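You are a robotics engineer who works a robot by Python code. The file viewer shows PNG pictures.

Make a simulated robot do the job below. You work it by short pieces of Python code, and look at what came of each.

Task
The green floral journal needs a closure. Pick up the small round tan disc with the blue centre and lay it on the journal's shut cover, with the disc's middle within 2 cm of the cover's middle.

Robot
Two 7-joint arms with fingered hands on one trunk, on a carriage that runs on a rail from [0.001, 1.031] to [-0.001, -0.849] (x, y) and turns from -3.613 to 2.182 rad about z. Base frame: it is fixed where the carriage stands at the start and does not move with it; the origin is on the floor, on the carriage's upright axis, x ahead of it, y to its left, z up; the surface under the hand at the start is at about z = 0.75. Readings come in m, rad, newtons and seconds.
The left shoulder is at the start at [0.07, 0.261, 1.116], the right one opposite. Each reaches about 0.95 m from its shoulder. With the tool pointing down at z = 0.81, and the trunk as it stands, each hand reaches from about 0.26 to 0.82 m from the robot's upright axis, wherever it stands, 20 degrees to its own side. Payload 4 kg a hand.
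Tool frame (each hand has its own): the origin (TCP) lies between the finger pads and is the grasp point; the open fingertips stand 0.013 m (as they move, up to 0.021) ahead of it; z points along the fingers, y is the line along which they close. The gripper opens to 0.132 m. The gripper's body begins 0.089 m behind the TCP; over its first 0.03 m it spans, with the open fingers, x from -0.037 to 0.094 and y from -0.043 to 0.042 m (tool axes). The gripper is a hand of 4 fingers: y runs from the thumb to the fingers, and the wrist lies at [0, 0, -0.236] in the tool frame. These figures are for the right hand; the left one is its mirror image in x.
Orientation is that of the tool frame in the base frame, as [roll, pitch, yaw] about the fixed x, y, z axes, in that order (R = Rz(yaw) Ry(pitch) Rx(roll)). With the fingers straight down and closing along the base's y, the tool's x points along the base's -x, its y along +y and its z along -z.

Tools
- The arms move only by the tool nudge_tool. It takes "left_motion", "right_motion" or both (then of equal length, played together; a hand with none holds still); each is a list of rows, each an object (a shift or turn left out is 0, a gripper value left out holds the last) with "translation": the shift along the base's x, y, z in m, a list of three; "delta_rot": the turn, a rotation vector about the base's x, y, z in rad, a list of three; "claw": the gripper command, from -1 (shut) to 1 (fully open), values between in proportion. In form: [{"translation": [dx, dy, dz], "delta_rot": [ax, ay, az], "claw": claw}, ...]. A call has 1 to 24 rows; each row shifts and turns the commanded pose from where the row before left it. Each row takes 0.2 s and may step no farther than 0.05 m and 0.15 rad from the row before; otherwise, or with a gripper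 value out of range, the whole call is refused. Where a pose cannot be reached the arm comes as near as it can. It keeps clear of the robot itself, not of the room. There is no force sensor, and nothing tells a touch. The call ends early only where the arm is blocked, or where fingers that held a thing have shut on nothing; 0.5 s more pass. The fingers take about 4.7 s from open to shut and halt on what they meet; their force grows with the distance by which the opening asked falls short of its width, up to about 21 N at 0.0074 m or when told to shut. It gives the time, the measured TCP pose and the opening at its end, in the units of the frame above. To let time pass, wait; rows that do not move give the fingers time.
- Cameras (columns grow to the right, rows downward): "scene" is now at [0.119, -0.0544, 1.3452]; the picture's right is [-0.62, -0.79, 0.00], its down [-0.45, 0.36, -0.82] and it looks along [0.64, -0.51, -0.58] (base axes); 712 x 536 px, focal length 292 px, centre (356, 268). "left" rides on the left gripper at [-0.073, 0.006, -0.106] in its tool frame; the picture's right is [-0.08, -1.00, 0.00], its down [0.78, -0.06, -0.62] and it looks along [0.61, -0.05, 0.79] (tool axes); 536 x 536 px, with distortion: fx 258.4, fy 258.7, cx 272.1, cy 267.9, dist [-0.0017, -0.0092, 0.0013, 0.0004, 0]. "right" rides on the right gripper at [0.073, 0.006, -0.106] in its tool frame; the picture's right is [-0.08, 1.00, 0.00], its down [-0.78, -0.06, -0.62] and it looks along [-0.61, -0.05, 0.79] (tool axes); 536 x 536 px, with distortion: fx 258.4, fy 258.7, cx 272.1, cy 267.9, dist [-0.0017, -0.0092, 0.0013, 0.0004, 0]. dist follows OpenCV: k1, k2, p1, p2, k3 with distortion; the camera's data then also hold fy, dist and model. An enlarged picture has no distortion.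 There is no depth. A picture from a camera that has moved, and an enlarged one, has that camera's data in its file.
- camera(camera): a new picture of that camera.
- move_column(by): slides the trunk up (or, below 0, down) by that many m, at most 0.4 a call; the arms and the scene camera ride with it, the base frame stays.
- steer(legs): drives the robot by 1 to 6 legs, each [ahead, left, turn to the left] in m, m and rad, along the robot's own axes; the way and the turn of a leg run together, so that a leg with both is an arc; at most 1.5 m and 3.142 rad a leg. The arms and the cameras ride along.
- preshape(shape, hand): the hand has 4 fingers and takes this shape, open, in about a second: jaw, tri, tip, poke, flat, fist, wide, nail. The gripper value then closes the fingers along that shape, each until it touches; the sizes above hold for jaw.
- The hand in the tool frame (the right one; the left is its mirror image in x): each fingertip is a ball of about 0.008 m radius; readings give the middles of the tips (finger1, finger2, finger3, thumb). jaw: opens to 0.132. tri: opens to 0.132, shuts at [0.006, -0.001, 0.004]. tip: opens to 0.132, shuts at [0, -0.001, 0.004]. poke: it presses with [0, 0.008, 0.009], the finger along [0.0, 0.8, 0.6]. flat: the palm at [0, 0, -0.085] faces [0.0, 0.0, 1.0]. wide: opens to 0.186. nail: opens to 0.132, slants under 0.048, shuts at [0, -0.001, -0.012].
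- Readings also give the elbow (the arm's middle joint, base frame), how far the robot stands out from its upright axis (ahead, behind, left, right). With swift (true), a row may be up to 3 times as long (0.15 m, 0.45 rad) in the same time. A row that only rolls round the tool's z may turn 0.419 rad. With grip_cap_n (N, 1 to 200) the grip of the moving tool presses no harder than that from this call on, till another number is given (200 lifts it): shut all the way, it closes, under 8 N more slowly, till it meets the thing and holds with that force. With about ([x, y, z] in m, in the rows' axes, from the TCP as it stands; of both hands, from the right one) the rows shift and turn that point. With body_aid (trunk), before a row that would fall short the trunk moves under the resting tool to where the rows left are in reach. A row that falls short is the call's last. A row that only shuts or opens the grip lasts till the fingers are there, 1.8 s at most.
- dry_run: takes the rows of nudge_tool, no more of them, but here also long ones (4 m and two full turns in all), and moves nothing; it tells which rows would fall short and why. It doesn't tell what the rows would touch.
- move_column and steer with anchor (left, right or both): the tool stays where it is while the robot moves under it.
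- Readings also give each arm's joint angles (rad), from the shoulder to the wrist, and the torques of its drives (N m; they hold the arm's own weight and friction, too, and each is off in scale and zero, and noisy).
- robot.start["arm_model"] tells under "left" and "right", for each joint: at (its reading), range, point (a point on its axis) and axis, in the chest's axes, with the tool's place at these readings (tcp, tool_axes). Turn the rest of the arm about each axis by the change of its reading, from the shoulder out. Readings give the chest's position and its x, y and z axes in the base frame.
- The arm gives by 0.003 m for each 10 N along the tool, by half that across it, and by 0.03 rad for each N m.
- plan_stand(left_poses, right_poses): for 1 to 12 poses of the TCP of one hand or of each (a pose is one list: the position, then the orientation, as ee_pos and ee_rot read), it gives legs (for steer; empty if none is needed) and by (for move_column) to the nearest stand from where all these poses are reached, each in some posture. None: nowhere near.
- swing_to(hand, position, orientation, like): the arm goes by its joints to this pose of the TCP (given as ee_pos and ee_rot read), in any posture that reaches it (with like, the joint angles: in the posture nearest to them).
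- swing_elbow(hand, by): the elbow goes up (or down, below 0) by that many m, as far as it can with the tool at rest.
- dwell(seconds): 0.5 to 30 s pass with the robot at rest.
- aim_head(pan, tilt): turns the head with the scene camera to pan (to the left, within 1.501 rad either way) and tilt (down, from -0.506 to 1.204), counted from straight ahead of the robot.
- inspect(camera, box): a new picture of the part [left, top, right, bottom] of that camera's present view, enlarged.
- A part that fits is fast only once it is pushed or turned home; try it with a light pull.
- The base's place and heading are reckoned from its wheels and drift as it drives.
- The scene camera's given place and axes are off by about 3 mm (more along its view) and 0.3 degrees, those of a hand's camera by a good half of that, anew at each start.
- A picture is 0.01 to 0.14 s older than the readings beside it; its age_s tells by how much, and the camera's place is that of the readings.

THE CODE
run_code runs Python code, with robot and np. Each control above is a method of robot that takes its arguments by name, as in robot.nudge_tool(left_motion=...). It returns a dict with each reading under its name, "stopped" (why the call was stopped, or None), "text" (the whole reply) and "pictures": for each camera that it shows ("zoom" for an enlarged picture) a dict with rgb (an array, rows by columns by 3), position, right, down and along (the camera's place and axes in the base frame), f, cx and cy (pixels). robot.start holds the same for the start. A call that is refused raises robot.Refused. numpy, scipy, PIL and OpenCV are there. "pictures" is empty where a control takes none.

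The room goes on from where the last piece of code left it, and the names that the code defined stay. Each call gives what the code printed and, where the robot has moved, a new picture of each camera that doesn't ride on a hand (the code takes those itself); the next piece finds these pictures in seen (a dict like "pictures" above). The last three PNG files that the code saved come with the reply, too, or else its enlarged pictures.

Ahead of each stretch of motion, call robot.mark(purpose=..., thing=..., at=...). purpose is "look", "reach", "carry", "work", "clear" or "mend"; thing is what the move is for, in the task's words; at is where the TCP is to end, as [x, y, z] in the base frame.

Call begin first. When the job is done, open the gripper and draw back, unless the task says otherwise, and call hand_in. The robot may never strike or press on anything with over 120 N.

Request:
begin()

```text
The code runs in /workdir/runs/start0.
time_s: 0.0
left_ee_pos: [0.5495, -0.0964, 1.1165]
left_ee_rot: [3.141, -0.001, 3.141]
left_opening: 0.1321
left_shape: jaw
left_fingertips: [[-0.0226, 0.0741, 0.0053], [0.0004, 0.0739, 0.0053], [0.0236, 0.0747, 0.0054], [0.0001, -0.0765, 0.0033]]
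left_joint angles: [1.99, -0.11, -1.573, 0.841, -1.223, 1.808, -0.579]
left_joint torques: [22.2, 5.02, 7.38, -2.55, 0.81, -0.27, -0.06]
left_elbow: [0.4037, 0.1886, 1.2676]
right_ee_pos: [0.4463, -0.4992, 0.953]
right_ee_rot: [-3.141, -0.001, 3.142]
right_opening: 0.1318
right_shape: jaw
right_fingertips: [[0.0234, 0.0735, 0.0056], [-0.0003, 0.0748, 0.0046], [-0.0224, 0.074, 0.0056], [-0.0005, -0.0736, 0.0038]]
right_joint angles: [0.752, 1.304, -0.361, 1.742, -1.707, 2.0, 1.857]
right_joint torques: [11.65, 12.42, 8.52, 0.93, 0.91, -0.03, 0.04]
right_elbow: [0.1651, -0.6191, 1.0566]
trunk travel left (down, up): [-0.593, 0.347]
robot x, y, heading: [-0.0002, 0.0, 0.001]
stands out: [0.655, 0.219, 1.241, 1.059]
chest position: [-0.0, 0.0013, 1.1161]
chest axes: [[1.0, 0.0, 0.0], [0.0, 1.0, 0.0], [0.0, 0.0, 1.0]]
head pan, tilt: [-0.668, 0.618]
at 0 s; pictures: scene
```

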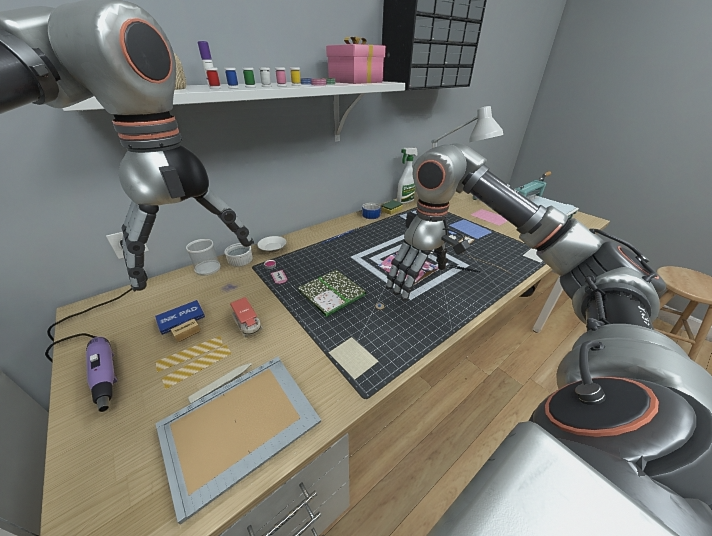

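```python
from PIL import Image
import json
print(robot.start.keys())
s=robot.start['pictures']['scene']
print({k:v for k,v in s.items() if k!='rgb'})
z1=robot.inspect(camera='scene',box=[285,245,415,343])
print(z1['text'])
z2=robot.inspect(camera='scene',box=[350,283,410,328])
r=robot.camera(camera='right')
print(r['text'])
Image.fromarray(z1['pictures']['zoom']['rgb']).save('z1.png')
Image.fromarray(z2['pictures']['zoom']['rgb']).save('z2.png')
Image.fromarray(r['pictures']['right']['rgb']).save('r.png')
```

```text
dict_keys(['stopped', 'text', 'time_s', 'left_ee_pos', 'left_ee_rot', 'left_opening', 'left_shape', 'left_fingertips', 'left_joint angles', 'left_joint torques', 'left_elbow', 'right_ee_pos', 'right_ee_rot', 'right_opening', 'right_shape', 'right_fingertips', 'right_joint angles', 'right_joint torques', 'right_elbow', 'trunk travel left (down, up)', 'robot x, y, heading', 'stands out', 'chest position', 'chest axes', 'head pan, tilt', 'pictures', 'arm_model'])
{'position': array([ 0.119 , -0.0544,  1.3452]), 'right': array([-0.6194, -0.7851,  0.    ]), 'down': array([-0.4543,  0.3583, -0.8156]), 'along': array([ 0.6403, -0.5052, -0.5786]), 'f': 291.8, 'cx': 356.0, 'cy': 268.0, 'age_s': 0.041}
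5.47 times; it has an f, cx and cy of its own
taken
at 0 s; pictures: z1.png, z2.png, r.png
```

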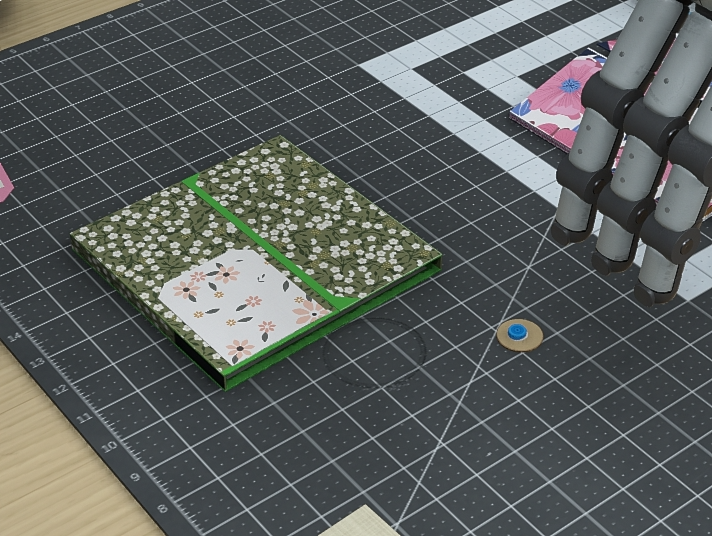

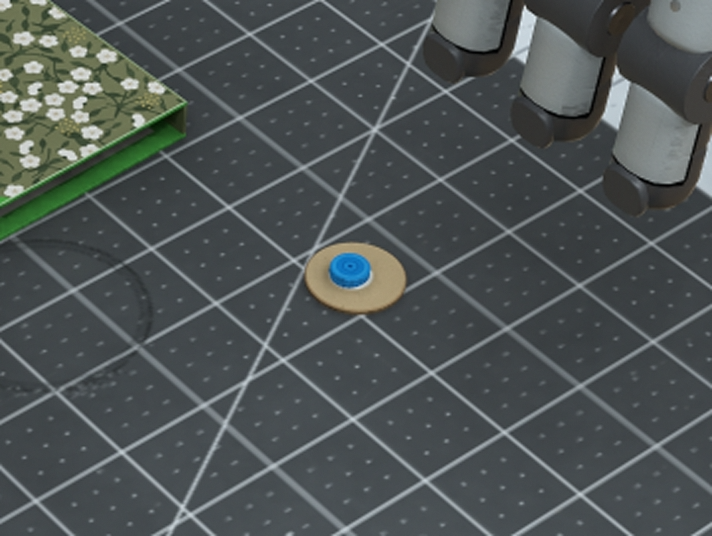

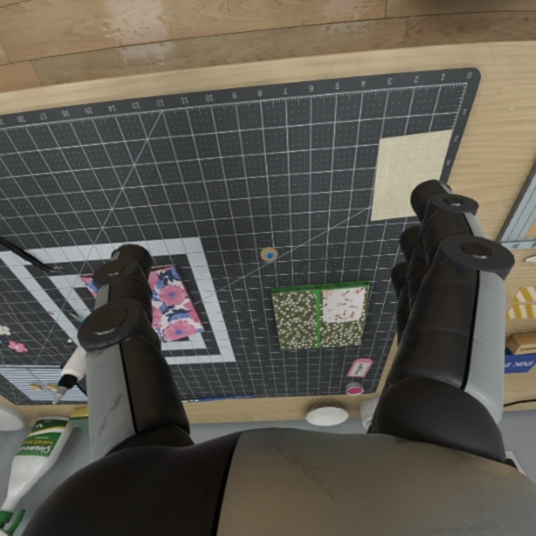

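```python
z3=robot.inspect(camera='right',box=[224,210,314,300])
z4=robot.inspect(camera='right',box=[255,255,385,385])
l=robot.camera(camera='left')
Image.fromarray(z3['pictures']['zoom']['rgb']).save('z3.png')
Image.fromarray(z4['pictures']['zoom']['rgb']).save('z4.png')
Image.fromarray(l['pictures']['left']['rgb']).save('l.png')
for z in (z1,z2,z3,z4):
    print({k:v for k,v in z['pictures']['zoom'].items() if k!='rgb'}, z['pictures']['zoom']['rgb'].shape)
print({k:v for k,v in r['pictures']['right'].items() if k!='rgb'})
print({k:v for k,v in l['pictures']['left'].items() if k!='rgb'})
print(robot.start['arm_model'])
```

```text
{'position': array([ 0.119 , -0.0544,  1.3452]), 'right': array([-0.6194, -0.7851,  0.    ]), 'down': array([-0.4543,  0.3583, -0.8156]), 'along': array([ 0.6403, -0.5052, -0.5786]), 'f': 1596.0, 'cx': 388.8, 'cy': 125.8, 'age_s': 0.041} (536, 712, 3)
{'position': array([ 0.119 , -0.0544,  1.3452]), 'right': array([-0.6194, -0.7851,  0.    ]), 'down': array([-0.4543,  0.3583, -0.8156]), 'along': array([ 0.6403, -0.5052, -0.5786]), 'f': 3462.9, 'cx': 71.2, 'cy': -177.0, 'age_s': 0.041} (536, 712, 3)
{'position': array([ 0.3725, -0.494 ,  1.0618]), 'right': array([7.73e-02, 9.97e-01, 1.00e-04]), 'down': array([ 0.7844, -0.061 ,  0.6172]), 'along': array([ 0.6154, -0.0476, -0.7869]), 'f': 1537.7, 'cx': 286.3, 'cy': 344.9, 'age_s': 0.026} (536, 536, 3)
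{'position': array([ 0.3725, -0.494 ,  1.0618]), 'right': array([7.73e-02, 9.97e-01, 1.00e-04]), 'down': array([ 0.7844, -0.061 ,  0.6172]), 'along': array([ 0.6154, -0.0476, -0.7869]), 'f': 1064.7, 'cx': 70.5, 'cy': 53.7, 'age_s': 0.026} (536, 536, 3)
{'position': array([ 0.3725, -0.494 ,  1.0618]), 'right': array([7.73e-02, 9.97e-01, 1.00e-04]), 'down': array([ 0.7844, -0.061 ,  0.6172]), 'along': array([ 0.6154, -0.0476, -0.7869]), 'f': 258.4, 'cx': 272.1, 'cy': 267.9, 'fy': 258.7, 'dist': array([-0.0017, -0.0092,  0.0013,  0.0004,  0.    ]), 'model': 'radial', 'age_s': 0.026}
{'position': array([ 0.6229, -0.09  ,  1.2235]), 'right': array([ 7.81e-02, -9.97e-01, -3.00e-04]), 'down': array([-0.7851, -0.0617,  0.6163]), 'along': array([-0.6144, -0.0479, -0.7875]), 'f': 258.4, 'cx': 272.1, 'cy': 267.9, 'fy': 258.7, 'dist': array([-0.0017, -0.0092,  0.0013,  0.0004,  0.    ]), 'model': 'radial', 'age_s': 0.053}
{'left': {'at': [1.98898, -0.10961, -1.57254, 0.84073, -1.22278, 1.80781, -0.57875], 'range': [[-1.15192, 2.96706], [-0.40143, 2.56563], [-2.56563, 2.56563], [0.03491, 2.51327], [-2.86234, 2.86234], [-2.00713, 2.00713], [-3.00197, 3.00197]], 'point': [[0.07, 0.1879, 0.0], [0.07, 0.261, 0.0], [0.1715, 0.2488, 0.0451], [0.4053, 0.1891, 0.1489], [0.4848, 0.1213, 0.1842], [0.5501, -0.097, 0.2369], [0.5501, -0.097, 0.1819]], 'axis': [[0.0, -1.0, 0.0], [-0.4061, 0.0, 0.9138], [-0.9084, 0.1095, -0.4036], [0.4062, 0.0018, -0.9138], [-0.5318, 0.8137, -0.2348], [0.8371, 0.5471, 0.0], [0.0, 0.0, 1.0]], 'slides': [False, False, False, False, False, False, False], 'tcp': [0.5501, -0.097, 0.0006], 'tool_axes': [[-1.0, 0.0, 0.0], [0.0, 1.0, 0.0], [0.0, 0.0, -1.0]]}, 'right': {'at': [0.75241, 1.30394, -0.36198, 1.74236, -1.70693, 2.00085, 1.85668], 'range': [[-1.15192, 2.96706], [-0.40143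, 2.56563], [-2.56563, 2.56563], [0.03491, 2.51327], [-2.86234, 2.86234], [-2.00713, 2.00713], [-3.00197, 3.00197]], 'point': [[0.07, -0.188, 0.0], [0.07, -0.2611, 0.0], [0.0901, -0.3689, -0.0215], [0.1658, -0.6175, -0.0595], [0.2685, -0.6197, -0.0193], [0.4461, -0.4999, 0.0743], [0.4461, -0.4999, 0.0193]], 'axis': [[0.0, -1.0, 0.0], [-0.7301, 0.0, -0.6833], [0.1802, -0.9646, -0.1925], [-0.3578, -0.2466, 0.9006], [0.872, 0.2567, 0.4168], [-0.2823, 0.9593, -0.0003], [-0.0001, -0.0003, -1.0]], 'slides': [False, False, False, False, False, False, False], 'tcp': [0.4461, -0.4999, -0.162], 'tool_axes': [[-1.0, -0.0003, 0.0001], [-0.0003, 1.0, -0.0003], [-0.0001, -0.0003, -1.0]]}}
at 0 s; pictures: z3.png, z4.png, l.png
```

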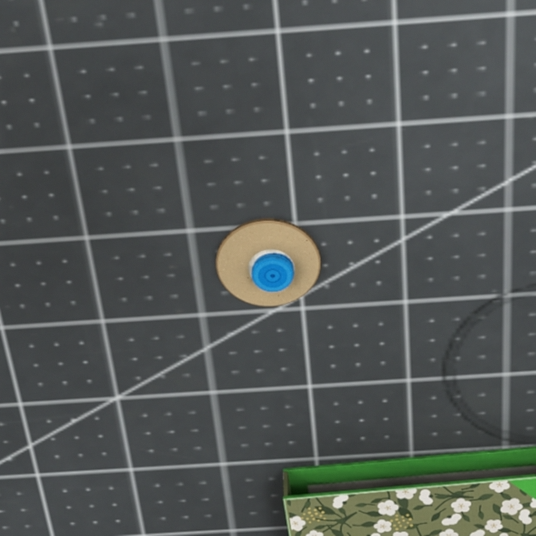

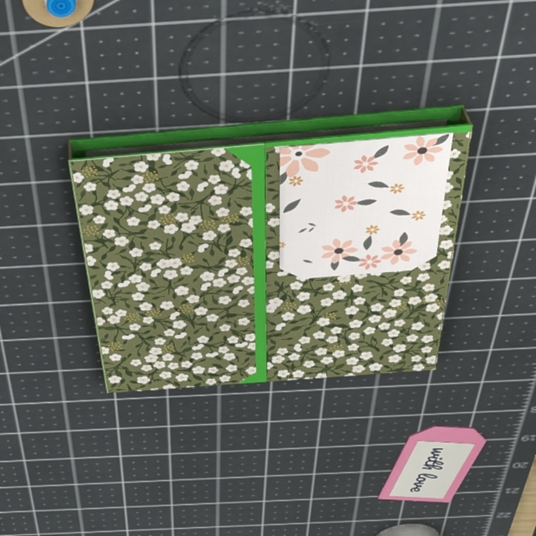

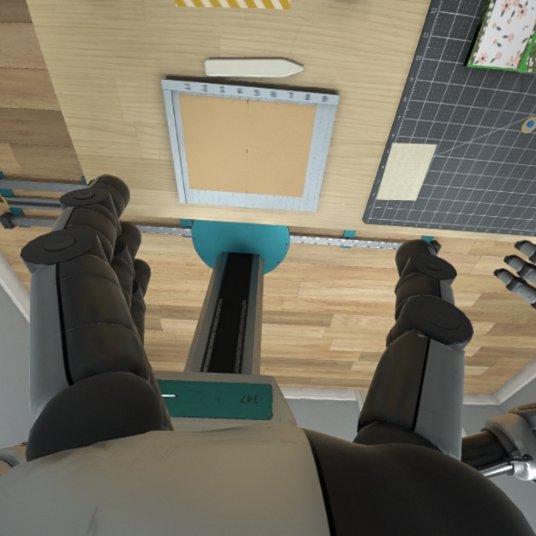

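```python
def ray(p,u,v):
    d=p['along']+p['right']*(u-p['cx'])/p['f']+p['down']*(v-p['cy'])/p.get('fy',p['f'])
    return p['position'],d/np.linalg.norm(d)
def onz(p,u,v,z):
    o,d=ray(p,u,v); return o+d*(z-o[2])/d[2]
def tri(*rs):
    A=np.zeros((3,3));b=np.zeros(3)
    for o,d in rs:
        M=np.eye(3)-np.outer(d,d);A+=M;b+=M@o
    x=np.linalg.solve(A,b)
    return x,[np.linalg.norm(np.cross(x-o,d)) for o,d in rs]
def proj(p,x):
    q=np.array(x)-p['position'];w=q@p['along']
    return np.array([p['cx']+p['f']*(q@p['right'])/w,p['cy']+p.get('fy',p['f'])*(q@p['down'])/w])
np.set_printoptions(precision=4,suppress=True)
Z1,Z2,Z3,Z4=[z['pictures']['zoom'] for z in (z1,z2,z3,z4)]
print('blue top',tri(ray(Z2,349.5,266),ray(Z3,272.5,275.5)))
print('disc',tri(ray(Z2,355.5,277),ray(Z3,268.5,263.5)))
cs=[((441,255),(69,159)),((280,135),(107,392)),((70,234),(436,369)),((224,375),(472,125))]
C=[]
for a,b in cs:
    x,e=tri(ray(Z1,*a),ray(Z4,*b));print(x,e);C.append(x)
C=np.array(C);print(C.mean(0))
# grid points
print('grid',tri(ray(Z2,375,128),ray(Z3,118,398)))
print('grid',tri(ray(Z2,361,318),ray(Z3,295,222)))
for zz in (.75,.754):
  print(onz(Z3,217,263,zz),onz(Z3,321,263,zz),onz(Z3,268,220,zz),onz(Z3,268,307,zz))
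print(onz(Z3,251,275,.76),onz(Z3,294,275,.76))
z5=robot.inspect(camera='left',box=[496,104,536,144])
Image.fromarray(z5['pictures']['zoom']['rgb']).save('z5.png')
Image.fromarray(Z2['rgb'][220:340,290:420]).resize((910,840),Image.BICUBIC).save('c2.png')
Image.fromarray(Z3['rgb'][200:330,200:330]).resize((910,910),Image.BICUBIC).save('c3.png')
```

```text
blue top (array([ 0.5924, -0.5151,  0.745 ]), [np.float64(0.0043651254540035345), np.float64(0.004365125454003678)])
disc (array([ 0.591 , -0.516 ,  0.7417]), [np.float64(0.004369921666292752), np.float64(0.0043699216662929224)])
[ 0.6594 -0.5168  0.7547] [np.float64(0.00452957926589781), np.float64(0.004529579265897893)]
[ 0.8081 -0.5095  0.7597] [np.float64(0.004515978940404368), np.float64(0.004515978940404409)]
[ 0.8028 -0.3563  0.7594] [np.float64(0.004186463787175595), np.float64(0.004186463787175767)]
[ 0.6518 -0.3626  0.7572] [np.float64(0.003981257643563977), np.float64(0.003981257643564018)]
[ 0.7306 -0.4363  0.7578]
grid (array([ 0.6312, -0.5598,  0.7422]), [np.float64(0.004625503811915596), np.float64(0.004625503811915612)])
grid (array([ 0.5807, -0.5087,  0.7393]), [np.float64(0.004328691422600149), np.float64(0.004328691422599957)])
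[ 0.5894 -0.528   0.75  ] [ 0.5913 -0.5023  0.75  ] [ 0.5777 -0.5143  0.75  ] [ 0.6038 -0.5165  0.75  ]
[ 0.5866 -0.5275  0.754 ] [ 0.5885 -0.5022  0.754 ] [ 0.575 -0.514  0.754] [ 0.6009 -0.5162  0.754 ]
[ 0.5865 -0.5191  0.76  ] [ 0.5873 -0.5088  0.76  ]
at 0 s; pictures: z5.png, c2.png, c3.png
```

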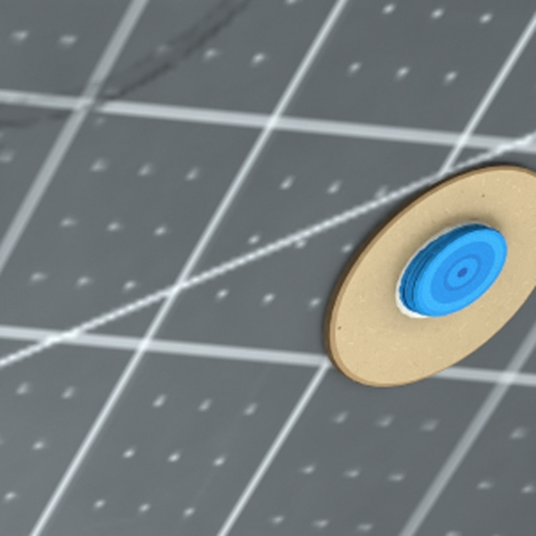

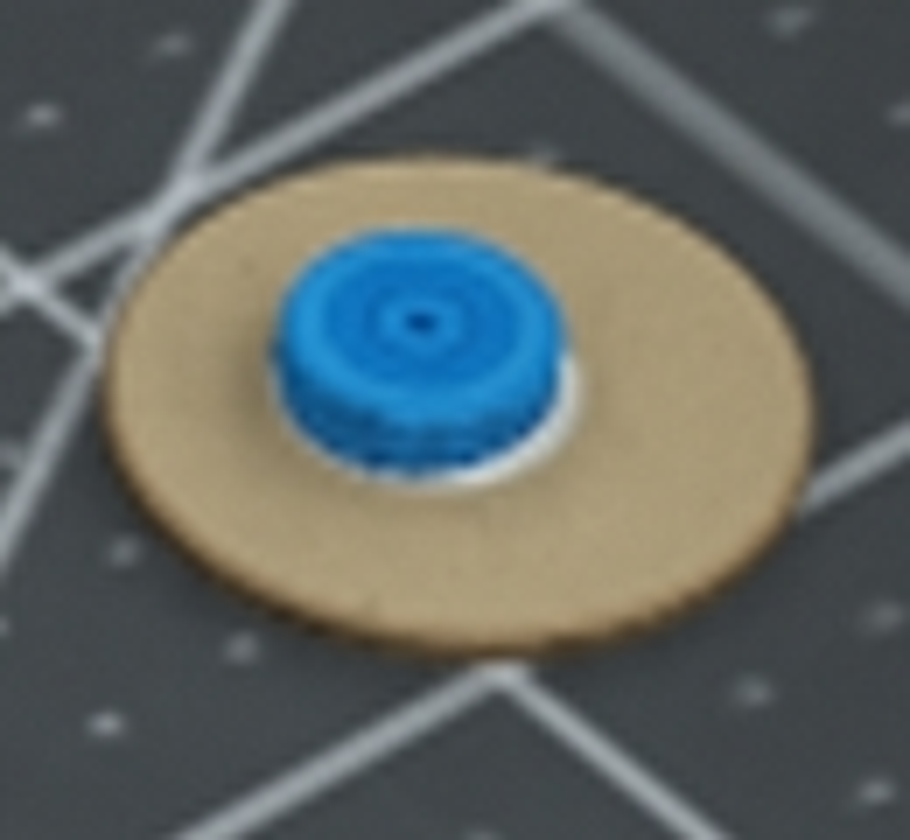

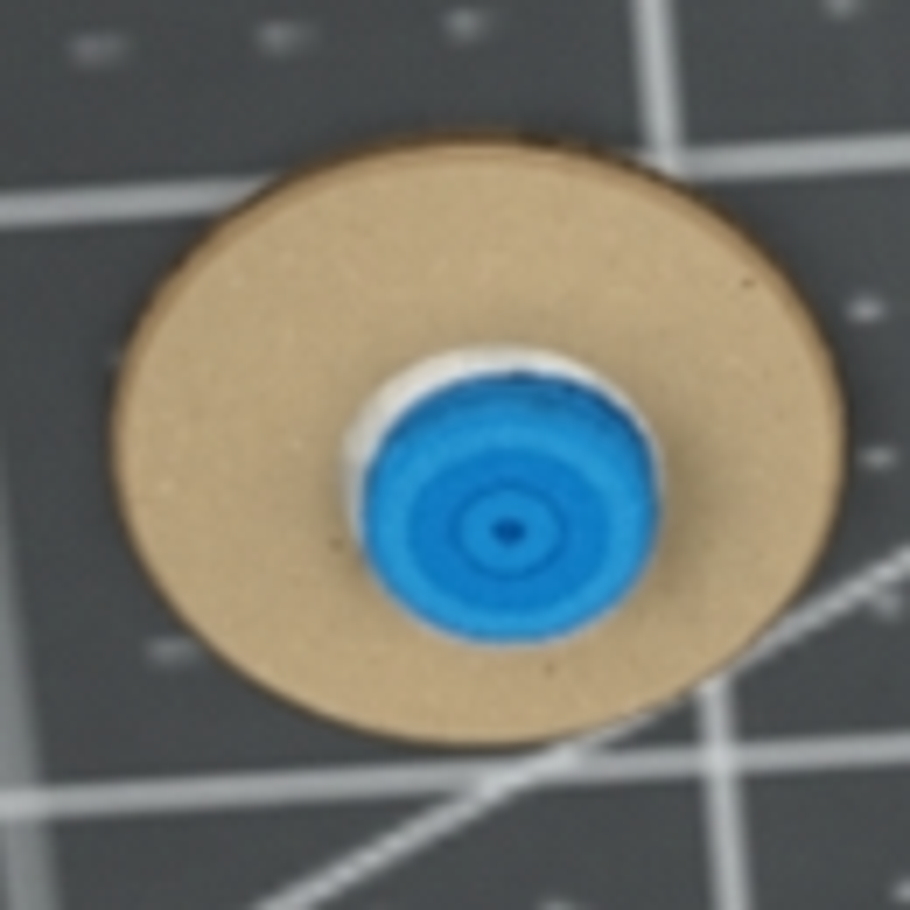

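```python
Z5=z5['pictures']['zoom']
print({k:v for k,v in Z5.items() if k!='rgb'})
b2=(290+421/7,220+321/7);b3=(200+509/7,200+530/7);b5=(462.5,272.5)
print('R+L',tri(ray(Z3,*b3),ray(Z5,*b5)))
print('S+L',tri(ray(Z2,*b2),ray(Z5,*b5)))
print('all',tri(ray(Z2,*b2),ray(Z3,*b3),ray(Z5,*b5)))
print('grid',tri(ray(Z3,401,215),ray(Z5,144,346)))
print('grid',tri(ray(Z3,405,298),ray(Z5,272,121)))
for zz in (.745,.75,.755):
    print(zz,onz(Z2,*b2,zz),onz(Z3,*b3,zz),onz(Z5,*b5,zz))
    print('  grid',np.linalg.norm(onz(Z3,51,48,zz)-onz(Z3,511,15,zz))/4)
```

```text
{'position': array([ 0.6229, -0.09  ,  1.2235]), 'right': array([ 0.0781, -0.997 , -0.0003]), 'down': array([-0.7851, -0.0617,  0.6163]), 'along': array([-0.6144, -0.0479, -0.7875]), 'f': 3145.6, 'cx': -2756.7, 'cy': 2056.7, 'age_s': 0.053}
R+L (array([ 0.5871, -0.5133,  0.7587]), [np.float64(0.0010262161248751674), np.float64(0.0010262161248750427)])
S+L (array([ 0.5855, -0.5149,  0.75  ]), [np.float64(0.0039614967337892075), np.float64(0.00396149673378896)])
all (array([ 0.5867, -0.5134,  0.7533]), [np.float64(0.005917283505067765), np.float64(0.0043118176602821405), np.float64(0.0027938247455273567)])
grid (array([ 0.5753, -0.4817,  0.7537]), [np.float64(0.0010503534595783762), np.float64(0.0010503534595782803)])
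grid (array([ 0.6007, -0.4816,  0.7531]), [np.float64(0.0006923583875194486), np.float64(0.0006923583875191514)])
0.745 [ 0.5868 -0.5137  0.745 ] [ 0.5978 -0.5149  0.745 ] [ 0.5854 -0.5247  0.745 ]
  grid 0.02604454580774737
0.75 [ 0.5829 -0.5099  0.75  ] [ 0.5943 -0.5145  0.75  ] [ 0.5858 -0.5201  0.75  ]
  grid 0.025633489213559426
0.755 [ 0.579  -0.5061  0.755 ] [ 0.5907 -0.5142  0.755 ] [ 0.5862 -0.5156  0.755 ]
  grid 0.02522243261937151
at 0 s; pictures: none, as the robot has not moved
```

```python
ZM=0.753
print('disc',onz(Z3,200+479/7,200+447/7,ZM+.0012))
# journal height from near vertical edges in right cam
for top,bot in (((69,159),(70,141)),((472,125),(464,105))):
    pb=onz(Z4,*bot,ZM); o,d=ray(Z4,*top)
    x,e=tri((o,d),(pb,np.array([0,0,1.])));print(pb,x,e)
for zz in (.766,.769,.772):
    Cs=np.array([onz(Z4,*b,zz) for a,b in cs]);print(zz,Cs.mean(0),np.linalg.norm(Cs-np.roll(Cs,1,0),axis=1))
p0=np.array(robot.start['right_ee_pos'])
G=np.array([.589,-.5148,.75]);P=np.array([.722,-.436,.768])
rows=[{'translation':list(G+[0,0,.05]-p0)},{'translation':[0,0,-.05]},{'translation':[0,0,.05]},{'translation':list(P+[0,0,.03]-G-[0,0,.05])},{'translation':[0,0,-.03]}]
print(robot.dry_run(right_motion=rows)['text'])
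print(robot.plan_stand(right_poses=[list(G)+[np.pi,0,np.pi],list(P)+[np.pi,0,np.pi],list(P+[0,0,.08])+[np.pi,0,np.pi]])['text'])
```

```text
disc [ 0.5877 -0.515   0.7542]
[ 0.6576 -0.5163  0.753 ] [ 0.6575 -0.5164  0.7632] [np.float64(0.00019233066165926584), np.float64(0.00019233066165937082)]
[ 0.6506 -0.3643  0.753 ] [ 0.6506 -0.3645  0.7643] [np.float64(0.00014411253056175206), np.float64(0.0001441125305614853)]
0.766 [ 0.7278 -0.4377  0.766 ] [0.1512 0.152  0.152  0.1517]
0.769 [ 0.7242 -0.4383  0.769 ] [0.1497 0.1505 0.1504 0.1501]
0.772 [ 0.7206 -0.4388  0.772 ] [0.1481 0.1489 0.1489 0.1486]
every row is in reach
right fingertips at the last pose, as now bent (base frame): [[0.699, -0.363, 0.764], [0.722, -0.363, 0.764], [0.745, -0.363, 0.764], [0.722, -0.512, 0.765]]
legs: [[-0.0001, -0.0759, 0.0], [0.0, 0.0, 0.524]]
by: 0.0
at 0 s; pictures: scene
```

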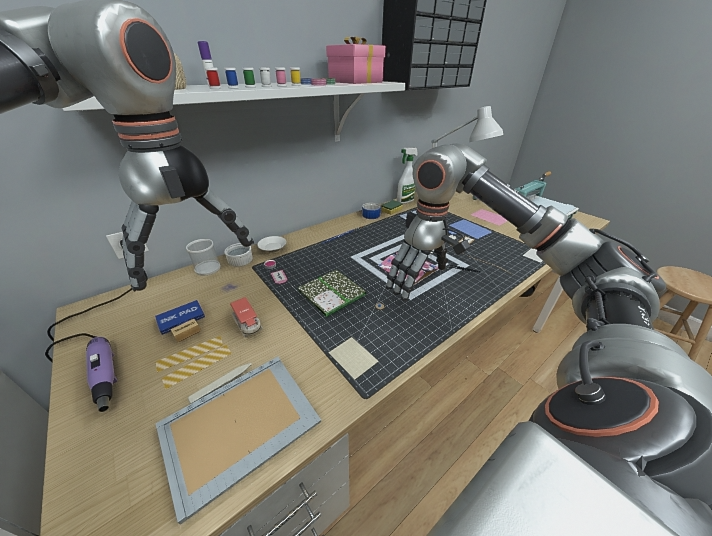

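```python
G=np.array([.588,-.515,.75]);P=np.array([.729,-.4375,.761])
for ex in (0,.01,.02):
  P2=P+[ex,0,0]
  rows=[{'translation':list(G+[0,0,.05]-p0)},{'translation':[0,0,-.05]},{'translation':[0,0,.05]},{'translation':list(P2+[0,0,.03]-G-[0,0,.05])},{'translation':[0,0,-.03]},{'translation':[0,0,.05]},{'translation':[-.12,-.04,.08]}]
  print(robot.dry_run(right_motion=rows)['text'])
```

```text
every row is in reach
right fingertips at the last pose, as now bent (base frame): [[0.586, -0.404, 0.887], [0.609, -0.404, 0.887], [0.632, -0.404, 0.887], [0.609, -0.553, 0.888]]
every row is in reach
right fingertips at the last pose, as now bent (base frame): [[0.596, -0.404, 0.887], [0.619, -0.404, 0.887], [0.642, -0.404, 0.887], [0.619, -0.553, 0.888]]
right hand would fall short: row 5 (row 5: joint 4, 5 at its end (1 is at the shoulder); short by 0.012 m and 0.0 rad; another posture of the arm reaches the last pose; with body_aid the robot looks for a place from which the rows are in reach)
right fingertips at the last pose, as now bent (base frame): [[0.606, -0.404, 0.887], [0.629, -0.404, 0.887], [0.652, -0.404, 0.887], [0.629, -0.553, 0.888]]
at 0 s; pictures: scene
```

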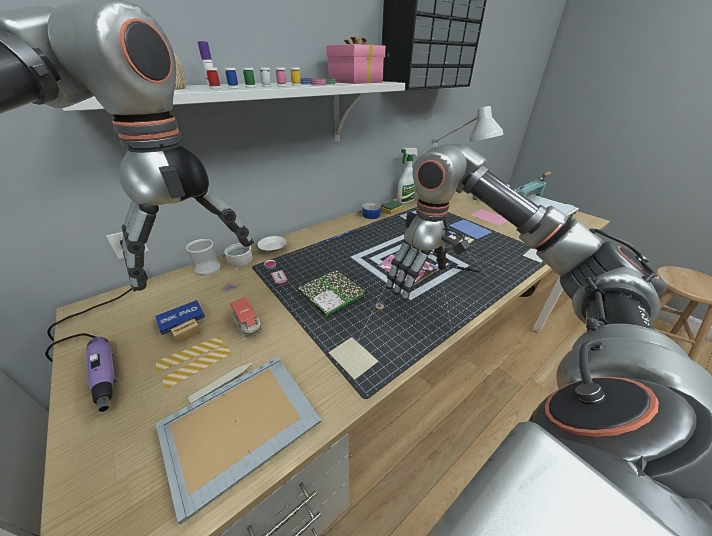

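```python
from scipy.spatial.transform import Rotation as Rot
def claw(w): return -1+2*w/0.132
def smooth(d,n,c=None):
    t=np.linspace(0,1,n+1);s=3*t**2-2*t**3
    rows=[{'translation':[float(v) for v in np.array(d)*k]} for k in np.diff(s)]
    if c is not None:
        for r_ in rows:r_['claw']=float(c)
    return rows
def show(o):
    print(o['stopped'],o['time_s'])
    for k in ('right_ee_pos','right_ee_rot','right_opening','right_fingertips','right_joint angles','right_joint torques','chest position'):print(k,o[k])
H=np.array([.588,-.514,.79])
robot.mark(purpose='reach',thing='small round tan disc with the blue centre',at=[.588,-.514,.753])
o=robot.preshape(shape='nail',hand='right');show(o)
o=robot.nudge_tool(right_motion=smooth(H-np.array(o['right_ee_pos']),15,claw(.037)));show(o)
r=robot.camera(camera='right');R=r['pictures']['right']
Image.fromarray(R['rgb']).save('r.png')
u,v=proj(R,[.588,-.515,.754]);print(u,v)
z6=robot.inspect(camera='right',box=[int(u-90),int(v-100),int(u+90),int(v+80)]);Z6=z6['pictures']['zoom']
Image.fromarray(Z6['rgb']).save('z6.png')
```

```text
None 0.9
right_ee_pos [0.4463, -0.4992, 0.9529]
right_ee_rot [-3.141, -0.001, 3.142]
right_opening 0.1319
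right_fingertips [[0.0219, 0.1006, -0.0101], [-0.0003, 0.0748, 0.0046], [-0.0227, 0.1002, -0.0093], [-0.0005, -0.0762, 0.0038]]
right_joint angles [0.752, 1.304, -0.361, 1.742, -1.707, 2.0, 1.857]
right_joint torques [11.78, 13.15, 8.51, 1.04, 0.96, -0.04, 0.06]
chest position [-0.0, 0.0013, 1.1161]
None 4.3
right_ee_pos [0.588, -0.515, 0.7905]
right_ee_rot [-3.141, -0.003, 3.142]
right_opening 0.0374
right_fingertips [[0.023, 0.1036, -0.0132], [0.0001, 0.0277, -0.0114], [-0.0228, 0.1031, -0.0139], [0.0007, -0.0291, -0.0118]]
right_joint angles [0.925, 0.998, -0.738, 1.199, -1.979, 1.686, 1.606]
right_joint torques [17.46, 10.06, 8.0, 3.5, 1.01, -0.09, 0.09]
chest position [-0.0, 0.0013, 1.1158]
271.79462979641556 215.4287185430426
at 4 s; pictures: scene, r.png, z6.png
```

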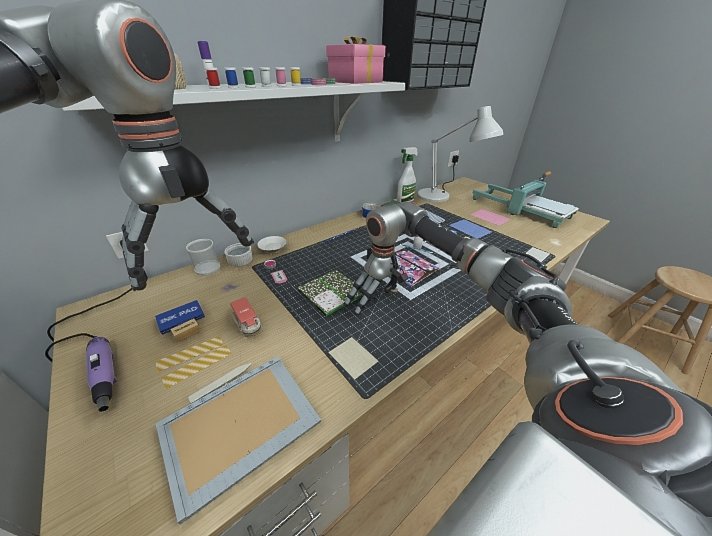

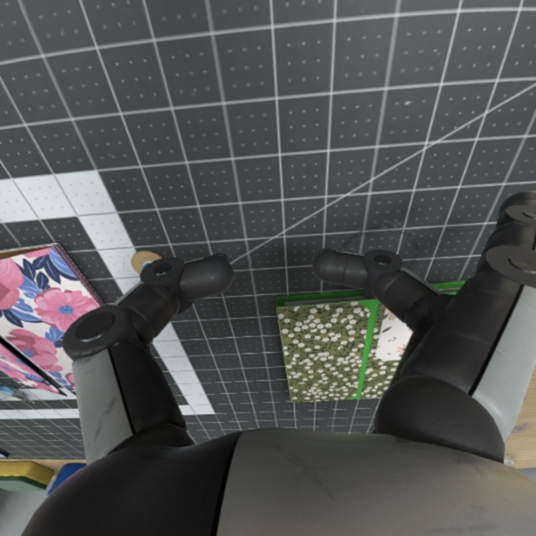

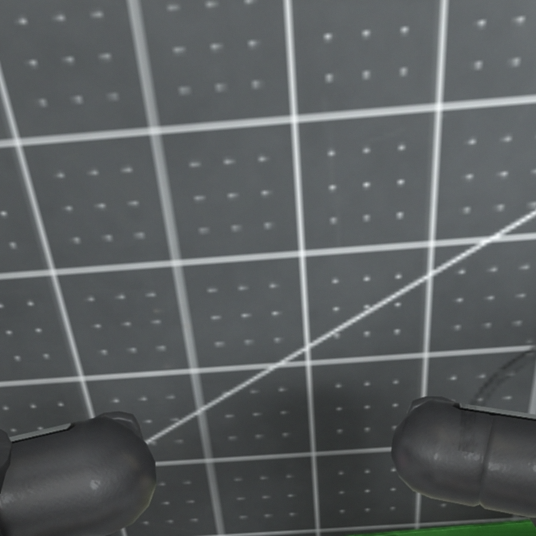

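```python
z7=robot.inspect(camera='right',box=[105,220,195,310]);Z7=z7['pictures']['zoom']
Image.fromarray(Z7['rgb']).save('z7.png')
D=onz(R,148,264,.754);print(D)
S=seen['scene'];u,v=proj(S,D);print(u,v)
z8=robot.inspect(camera='scene',box=[int(u-60),int(v-45),int(u+60),int(v+45)]);Z8=z8['pictures']['zoom']
Image.fromarray(Z8['rgb']).save('z8.png')
print(z7.get('time_s'),z8.get('time_s'))
# mat height from the hand camera's two places
print(tri(ray(Z3,401,215),ray(Z6,433,243)))
print(tri(ray(Z3,287,131),ray(Z6,295,119)))
print(tri(ray(Z3,397,122),ray(Z6,439,107)))
```

```text
[ 0.6187 -0.6048  0.754 ]
394.06289500066674 285.8924056340706
None None
(array([ 0.58  , -0.4816,  0.7487]), [np.float64(0.0006253859827907782), np.float64(0.0006253859827906763)])
(array([ 0.5545, -0.5079,  0.7482]), [np.float64(2.937944050106425e-05), np.float64(2.9379440500712676e-05)])
(array([ 0.5541, -0.4818,  0.7486]), [np.float64(0.00048729967607462604), np.float64(0.0004872996760744229)])
at 4 s; pictures: z7.png, z8.png
```

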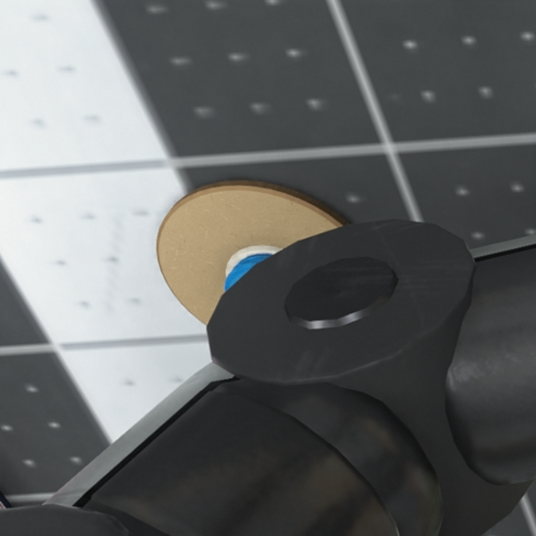

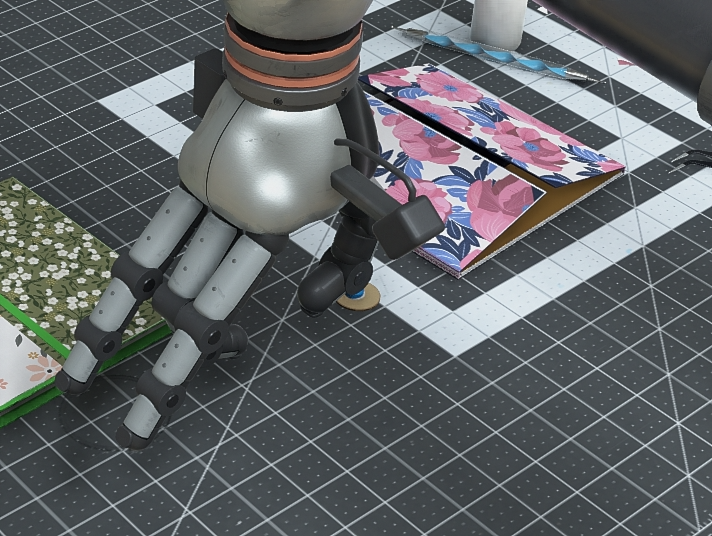

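```python
from scipy.optimize import least_squares
import cv2
def circ(pts):
    pts=np.array(pts)[:,:2]
    s=least_squares(lambda q:np.linalg.norm(pts-q[:2],axis=1)-q[2],[*pts.mean(0),.013],loss='soft_l1',f_scale=.0002);return s.x,np.std(s.fun)
pp=[(207,325),(180,300),(163,270),(157,243),(165,215),(190,193),(235,181),(280,187),(320,204),(348,223)]
for zz in (.75,.753):print(zz,circ([onz(Z7,*p,zz) for p in pp]))
print('pink card',onz(R,59,244,.752),onz(R,103,305,.752),onz(Z8,461,277,.752),onz(Z8,625,173,.752),'disc in scene',onz(Z8,358,297,.753))
print('journal',onz(R,277,296,.752),onz(R,277,305,.764),onz(R,290,401,.764))
# grid PnP in both hand views
def gridfit(p,pts):
    ij=np.array([q[0] for q in pts],float);uv=np.array([q[1] for q in pts],float)
    K=np.array([[p['f'],0,p['cx']],[0,p['f'],p['cy']],[0,0,1]])
    ob=np.c_[ij*.0254,np.zeros(len(ij))]
    ok,rv,tv=cv2.solvePnP(ob,uv,K,None)
    Rm=cv2.Rodrigues(rv)[0];c=(-Rm.T@tv).ravel()
    Rc=np.c_[p['right'],p['down'],p['along']]
    print('cam in grid',c,'mat z',p['position'][2]-c[2],'normal',Rc@Rm[:,2])
gridfit(Z6,[((0,0),(295,119)),((0,1),(439,107)),((0,-1),(155,131)),((0,-2),(18,143)),((1,0),(303,253)),((1,1),(433,243)),((1,-1),(177,263)),((1,-2),(53,272)),((2,0),(309,363)),((2,1),(428,355)),((2,-1),(195,371)),((2,-2),(82,379)),((3,0),(314,455)),((3,-1),(210,462))])
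gridfit(Z3,[((-1,-2),(51,48)),((-1,-1),(163,41)),((-1,0),(278,32)),((-1,1),(393,23)),((-1,2),(511,15)),((0,-2),(70,147)),((0,0),(287,131)),((0,1),(397,122)),((1,1),(401,215)),((1,-2),(87,238)),((2,1),(405,298)),((2,-2),(104,321)),((2,2),(508,291)),((3,-2),(118,398)),((3,1),(408,378)),((3,0),(310,385))])
```

```text
0.75 (array([ 0.6231, -0.6062,  0.0135]), np.float64(6.782361448553146e-05))
0.753 (array([ 0.6209, -0.6043,  0.0132]), np.float64(6.645612545399875e-05))
pink card [ 0.599  -0.6596  0.752 ] [ 0.658  -0.6582  0.752 ] [ 0.5828 -0.649   0.752 ] [ 0.5899 -0.7969  0.752 ] disc in scene [ 0.6045 -0.5923  0.753 ]
journal [ 0.6588 -0.5164  0.752 ] [ 0.6564 -0.5164  0.764 ] [ 0.8098 -0.5119  0.764 ]
cam in grid [-0.0364 -0.0007  0.1453] mat z 0.753678831505876 normal [-0.0066 -0.004   0.9999]
cam in grid [-0.1812  0.0115  0.3087] mat z 0.753095352117414 normal [0.0051 0.0086 1.    ]
at 4 s; pictures: none, as the robot has not moved
```

```python
H=np.array([.621,-.6035,.768])
robot.mark(purpose='reach',thing='small round tan disc with the blue centre',at=[.621,-.6038,.749])
rows=smooth(H-np.array(o['right_ee_pos']),7)
t=np.linspace(0,1,8);s_=np.diff(3*t**2-2*t**3)
for r_,k in zip(rows,s_):r_['delta_rot']=[0,0,float(.28*k)]
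dr=robot.dry_run(right_motion=rows+[{'translation':[0,0,-.02]},{'translation':[0,0,.05]},{'translation':list(P+[0,0,.03]-H-[0,0,.03])},{'translation':[0,0,-.03]}]);print(dr['text'])
if dr['text'].startswith('every'):
    o=robot.nudge_tool(right_motion=rows);show(o)
    r=robot.camera(camera='right');R=r['pictures']['right']
    Image.fromarray(R['rgb']).save('r.png')
    z9=robot.inspect(camera='right',box=[182,160,362,340]);Z9=z9['pictures']['zoom']
    Image.fromarray(Z9['rgb']).save('z9.png')
```

```text
every row is in reach
right fingertips at the last pose, as now bent (base frame): [[0.678, -0.345, 0.775], [0.721, -0.411, 0.773], [0.722, -0.332, 0.775], [0.737, -0.465, 0.774]]
None 6.2
right_ee_pos [0.6209, -0.6014, 0.7699]
right_ee_rot [3.14, 0.001, -2.863]
right_opening 0.0374
right_fingertips [[0.023, 0.1036, -0.0132], [0.0001, 0.0277, -0.0114], [-0.0228, 0.1031, -0.0139], [0.0007, -0.0291, -0.0118]]
right_joint angles [1.052, 0.918, -0.777, 0.761, -2.044, 1.588, 1.005]
right_joint torques [18.72, 9.16, 6.29, 3.91, 0.95, -0.05, 0.06]
chest position [-0.0001, 0.0012, 1.1158]
at 6 s; pictures: scene, r.png, z9.png
```

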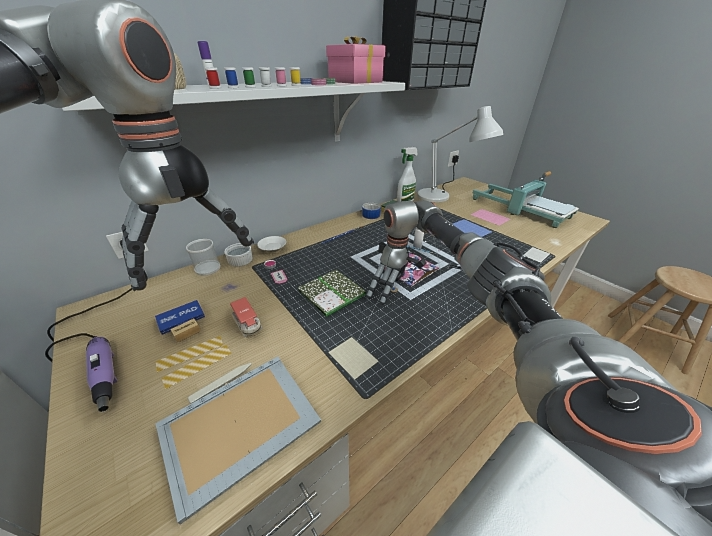

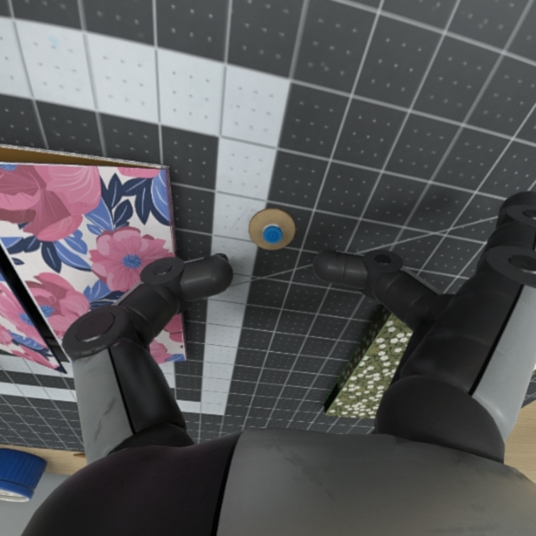

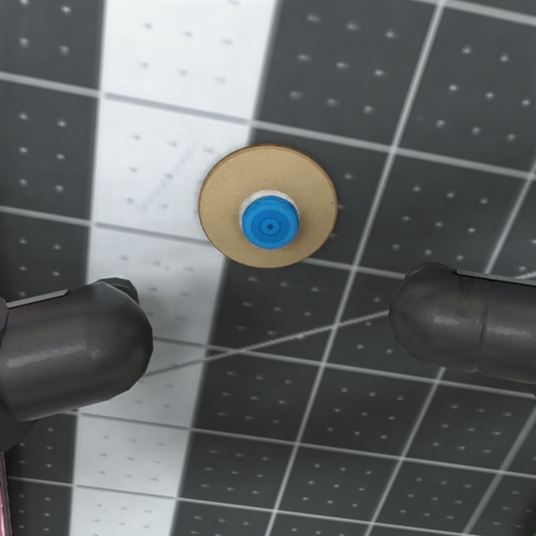

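```python
def tool(o): return np.array(o['right_ee_pos']),Rot.from_euler('xyz',o['right_ee_rot']).as_matrix()
tp,tR=tool(o)
pp=[(198,207),(207,175),(235,152),(268,146),(300,153),(328,177),(338,207),(327,241),(300,262),(268,268),(235,261),(208,240)]
for zz in (.751,.753,.755):
    c,e=circ([onz(Z9,*p,zz) for p in pp]);print(zz,c,e,tR.T@(np.array([c[0],c[1],zz])-tp))
gridfit(Z9,[((0,0),(251,123)),((0,1),(393,149)),((0,-1),(102,94)),((1,-1),(92,222)),((1,1),(355,268)),((0,2),(528,175)),((-1,1),(441,2)),((2,1),(323,364)),((2,0),(207,347)),((3,0),(191,429)),((3,1),(298,445)),((3,2),(403,459)),((4,0),(177,498)),((4,-1),(73,486)),((4,1),(276,512))])
for i in (1,3):
    x=tp+tR@np.array(o['right_fingertips'][i]);print(i,x,proj(Z9,x),Z9['f']*.008/((x-Z9['position'])@Z9['along']))
print(tri(ray(Z9,251,123),ray(Z7,171,163)),tri(ray(Z9,393,149),ray(Z7,388,148)))
Image.fromarray(Z9['rgb'][220:440,0:536]).resize((1340,550),Image.BICUBIC).point(lambda v:min(255,int(255*(v/255)**.6))).save('c9.png')
```

```text
0.751 [ 0.6201 -0.6031  0.0132] 9.97982785618911e-05 [ 0.0012 -0.0014  0.0189]
0.753 [ 0.619  -0.6033  0.013 ] 9.82202300527036e-05 [ 0.0024 -0.0013  0.0169]
0.755 [ 0.6178 -0.6035  0.0128] 9.664226545307386e-05 [ 0.0035 -0.0012  0.0149]
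cam in grid [-0.0531 -0.0073  0.1251] mat z 0.7524546219053829 normal [-0.0083 -0.003   1.    ]
1 [ 0.6132 -0.5748  0.7813] [453.0428 302.0506] 51.127900652346526
3 [ 0.6282 -0.6296  0.7817] [ 93.928  322.2386] 50.23304702483007
(array([ 0.6032, -0.6094,  0.7539]), [np.float64(0.0008045896843896592), np.float64(0.0008045896843894477)]) (array([ 0.6029, -0.5842,  0.754 ]), [np.float64(0.0008649188328560513), np.float64(0.0008649188328560326)])
at 6 s; pictures: c9.png
```

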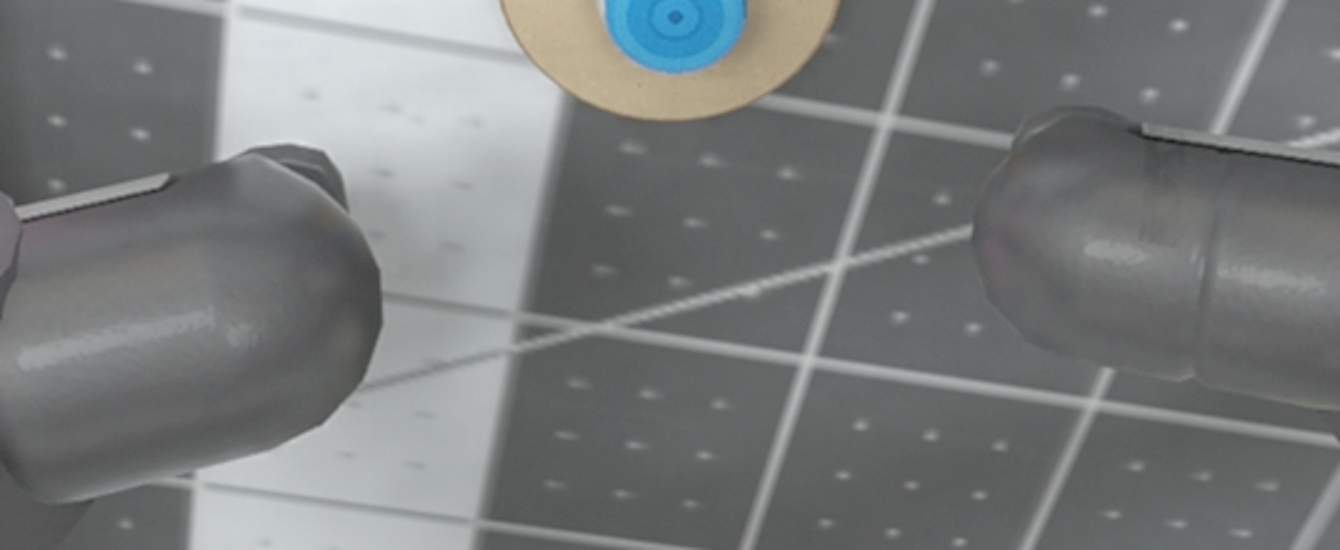

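```python
d=tR@np.array([.004,0,0]);d[2]=0
rows=[{'translation':[d[0]*.5,d[1]*.5,-.006]},{'translation':[d[0]*.5,d[1]*.5,-.008]},{'translation':[0,0,-.005]},{'translation':[0,0,-.0025]},{'translation':[0,0,-.001]}]
o=robot.nudge_tool(right_motion=rows);show(o)
z10=robot.inspect(camera='right',box=[202,195,342,335]);Z10=z10['pictures']['zoom']
Image.fromarray(Z10['rgb']).save('z10.png')
z11=robot.inspect(camera='scene',box=[358,260,426,311]);Z11=z11['pictures']['zoom']
Image.fromarray(Z11['rgb']).save('z11.png')
```

```text
None 7.3
right_ee_pos [0.6166, -0.6034, 0.7495]
right_ee_rot [-3.136, 0.004, -2.865]
right_opening 0.0373
right_fingertips [[0.023, 0.1036, -0.0132], [0.0005, 0.0266, -0.0112], [-0.0228, 0.1031, -0.0139], [-0.0001, -0.028, -0.0111]]
right_joint angles [1.018, 0.916, -0.777, 0.749, -2.039, 1.545, 0.998]
right_joint torques [15.08, 8.72, 4.78, 2.26, 0.63, -0.19, 0.04]
chest position [-0.0015, 0.0007, 1.1159]
at 7 s; pictures: scene, z10.png, z11.png
```

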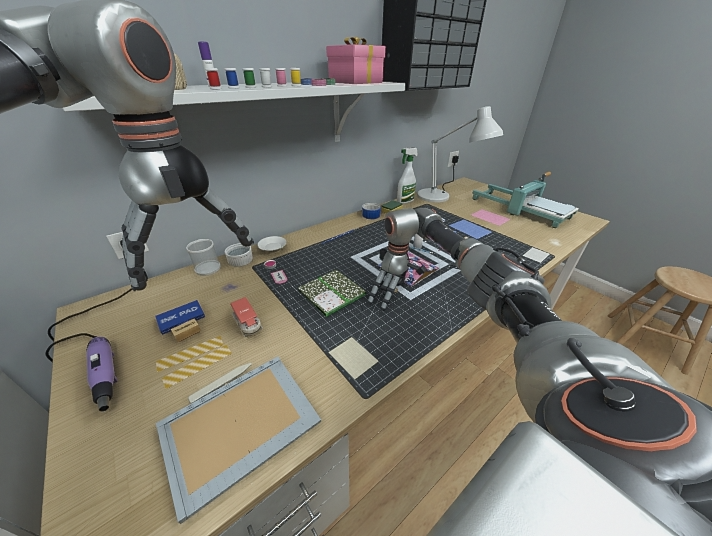

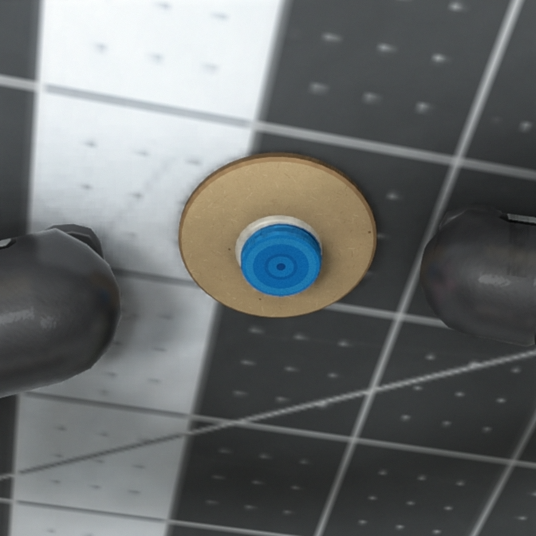

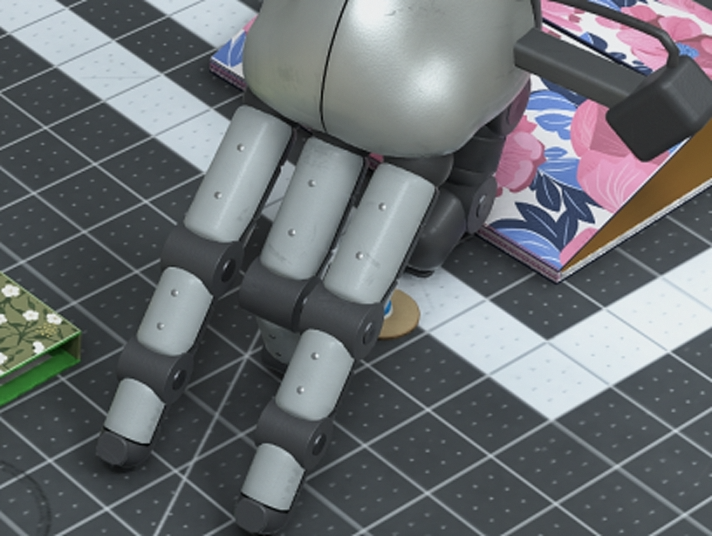

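```python
tp,tR=tool(o)
gridfit(Z10,[((0,0),(254,125)),((0,1),(456,162)),((0,-1),(40,85)),((1,1),(401,317)),((2,1),(354,440)),((2,0),(192,418)),((2,-1),(21,395)),((3,-1),(12,502)),((3,0),(169,521))])
pp=[(180,238),(190,200),(230,166),(278,157),(325,168),(362,197),(375,237),(362,277),(322,307),(277,316),(230,307),(192,278)]
for zz in (.751,.753):
    c,e=circ([onz(Z10,*p,zz) for p in pp]);print(zz,c,e,tR.T@(np.array([c[0],c[1],zz])-tp))
for i in (1,3):
    x=tp+tR@np.array(o['right_fingertips'][i]);print(i,x,proj(Z10,x),Z10['f']*.008/((x-Z10['position'])@Z10['along']))
print(tR.T@(Z10['position']-tp))
z12=robot.inspect(camera='right',box=[187,180,357,350]);Z12=z12['pictures']['zoom']
Image.fromarray(Z12['rgb'][150:400]).resize((1340,625),Image.BICUBIC).point(lambda v:min(255,int(255*(v/255)**.6))).save('c12.png')
z13=robot.inspect(camera='scene',box=[380,279,408,300]);Image.fromarray(z13['pictures']['zoom']['rgb']).point(lambda v:min(255,int(255*(v/255)**.6))).save('z13.png')
```

```text
cam in grid [-0.0574 -0.0093  0.1045] mat z 0.7533204190534648 normal [-0.0062 -0.001   1.    ]
0.751 [ 0.6202 -0.6015  0.0131] 7.981841656819505e-05 [-0.004   0.0008 -0.0015]
0.753 [ 0.6188 -0.6018  0.0129] 7.83189021440323e-05 [-0.0026  0.0009 -0.0035]
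1 [ 0.6088 -0.5779  0.7605] [485.5325 245.2159] 65.55142903965992
3 [ 0.6243 -0.6303  0.7608] [ 45.2837 275.8448] 63.9742597711641
[ 0.0734  0.0055 -0.1086]
at 7 s; pictures: c12.png, z13.png
```

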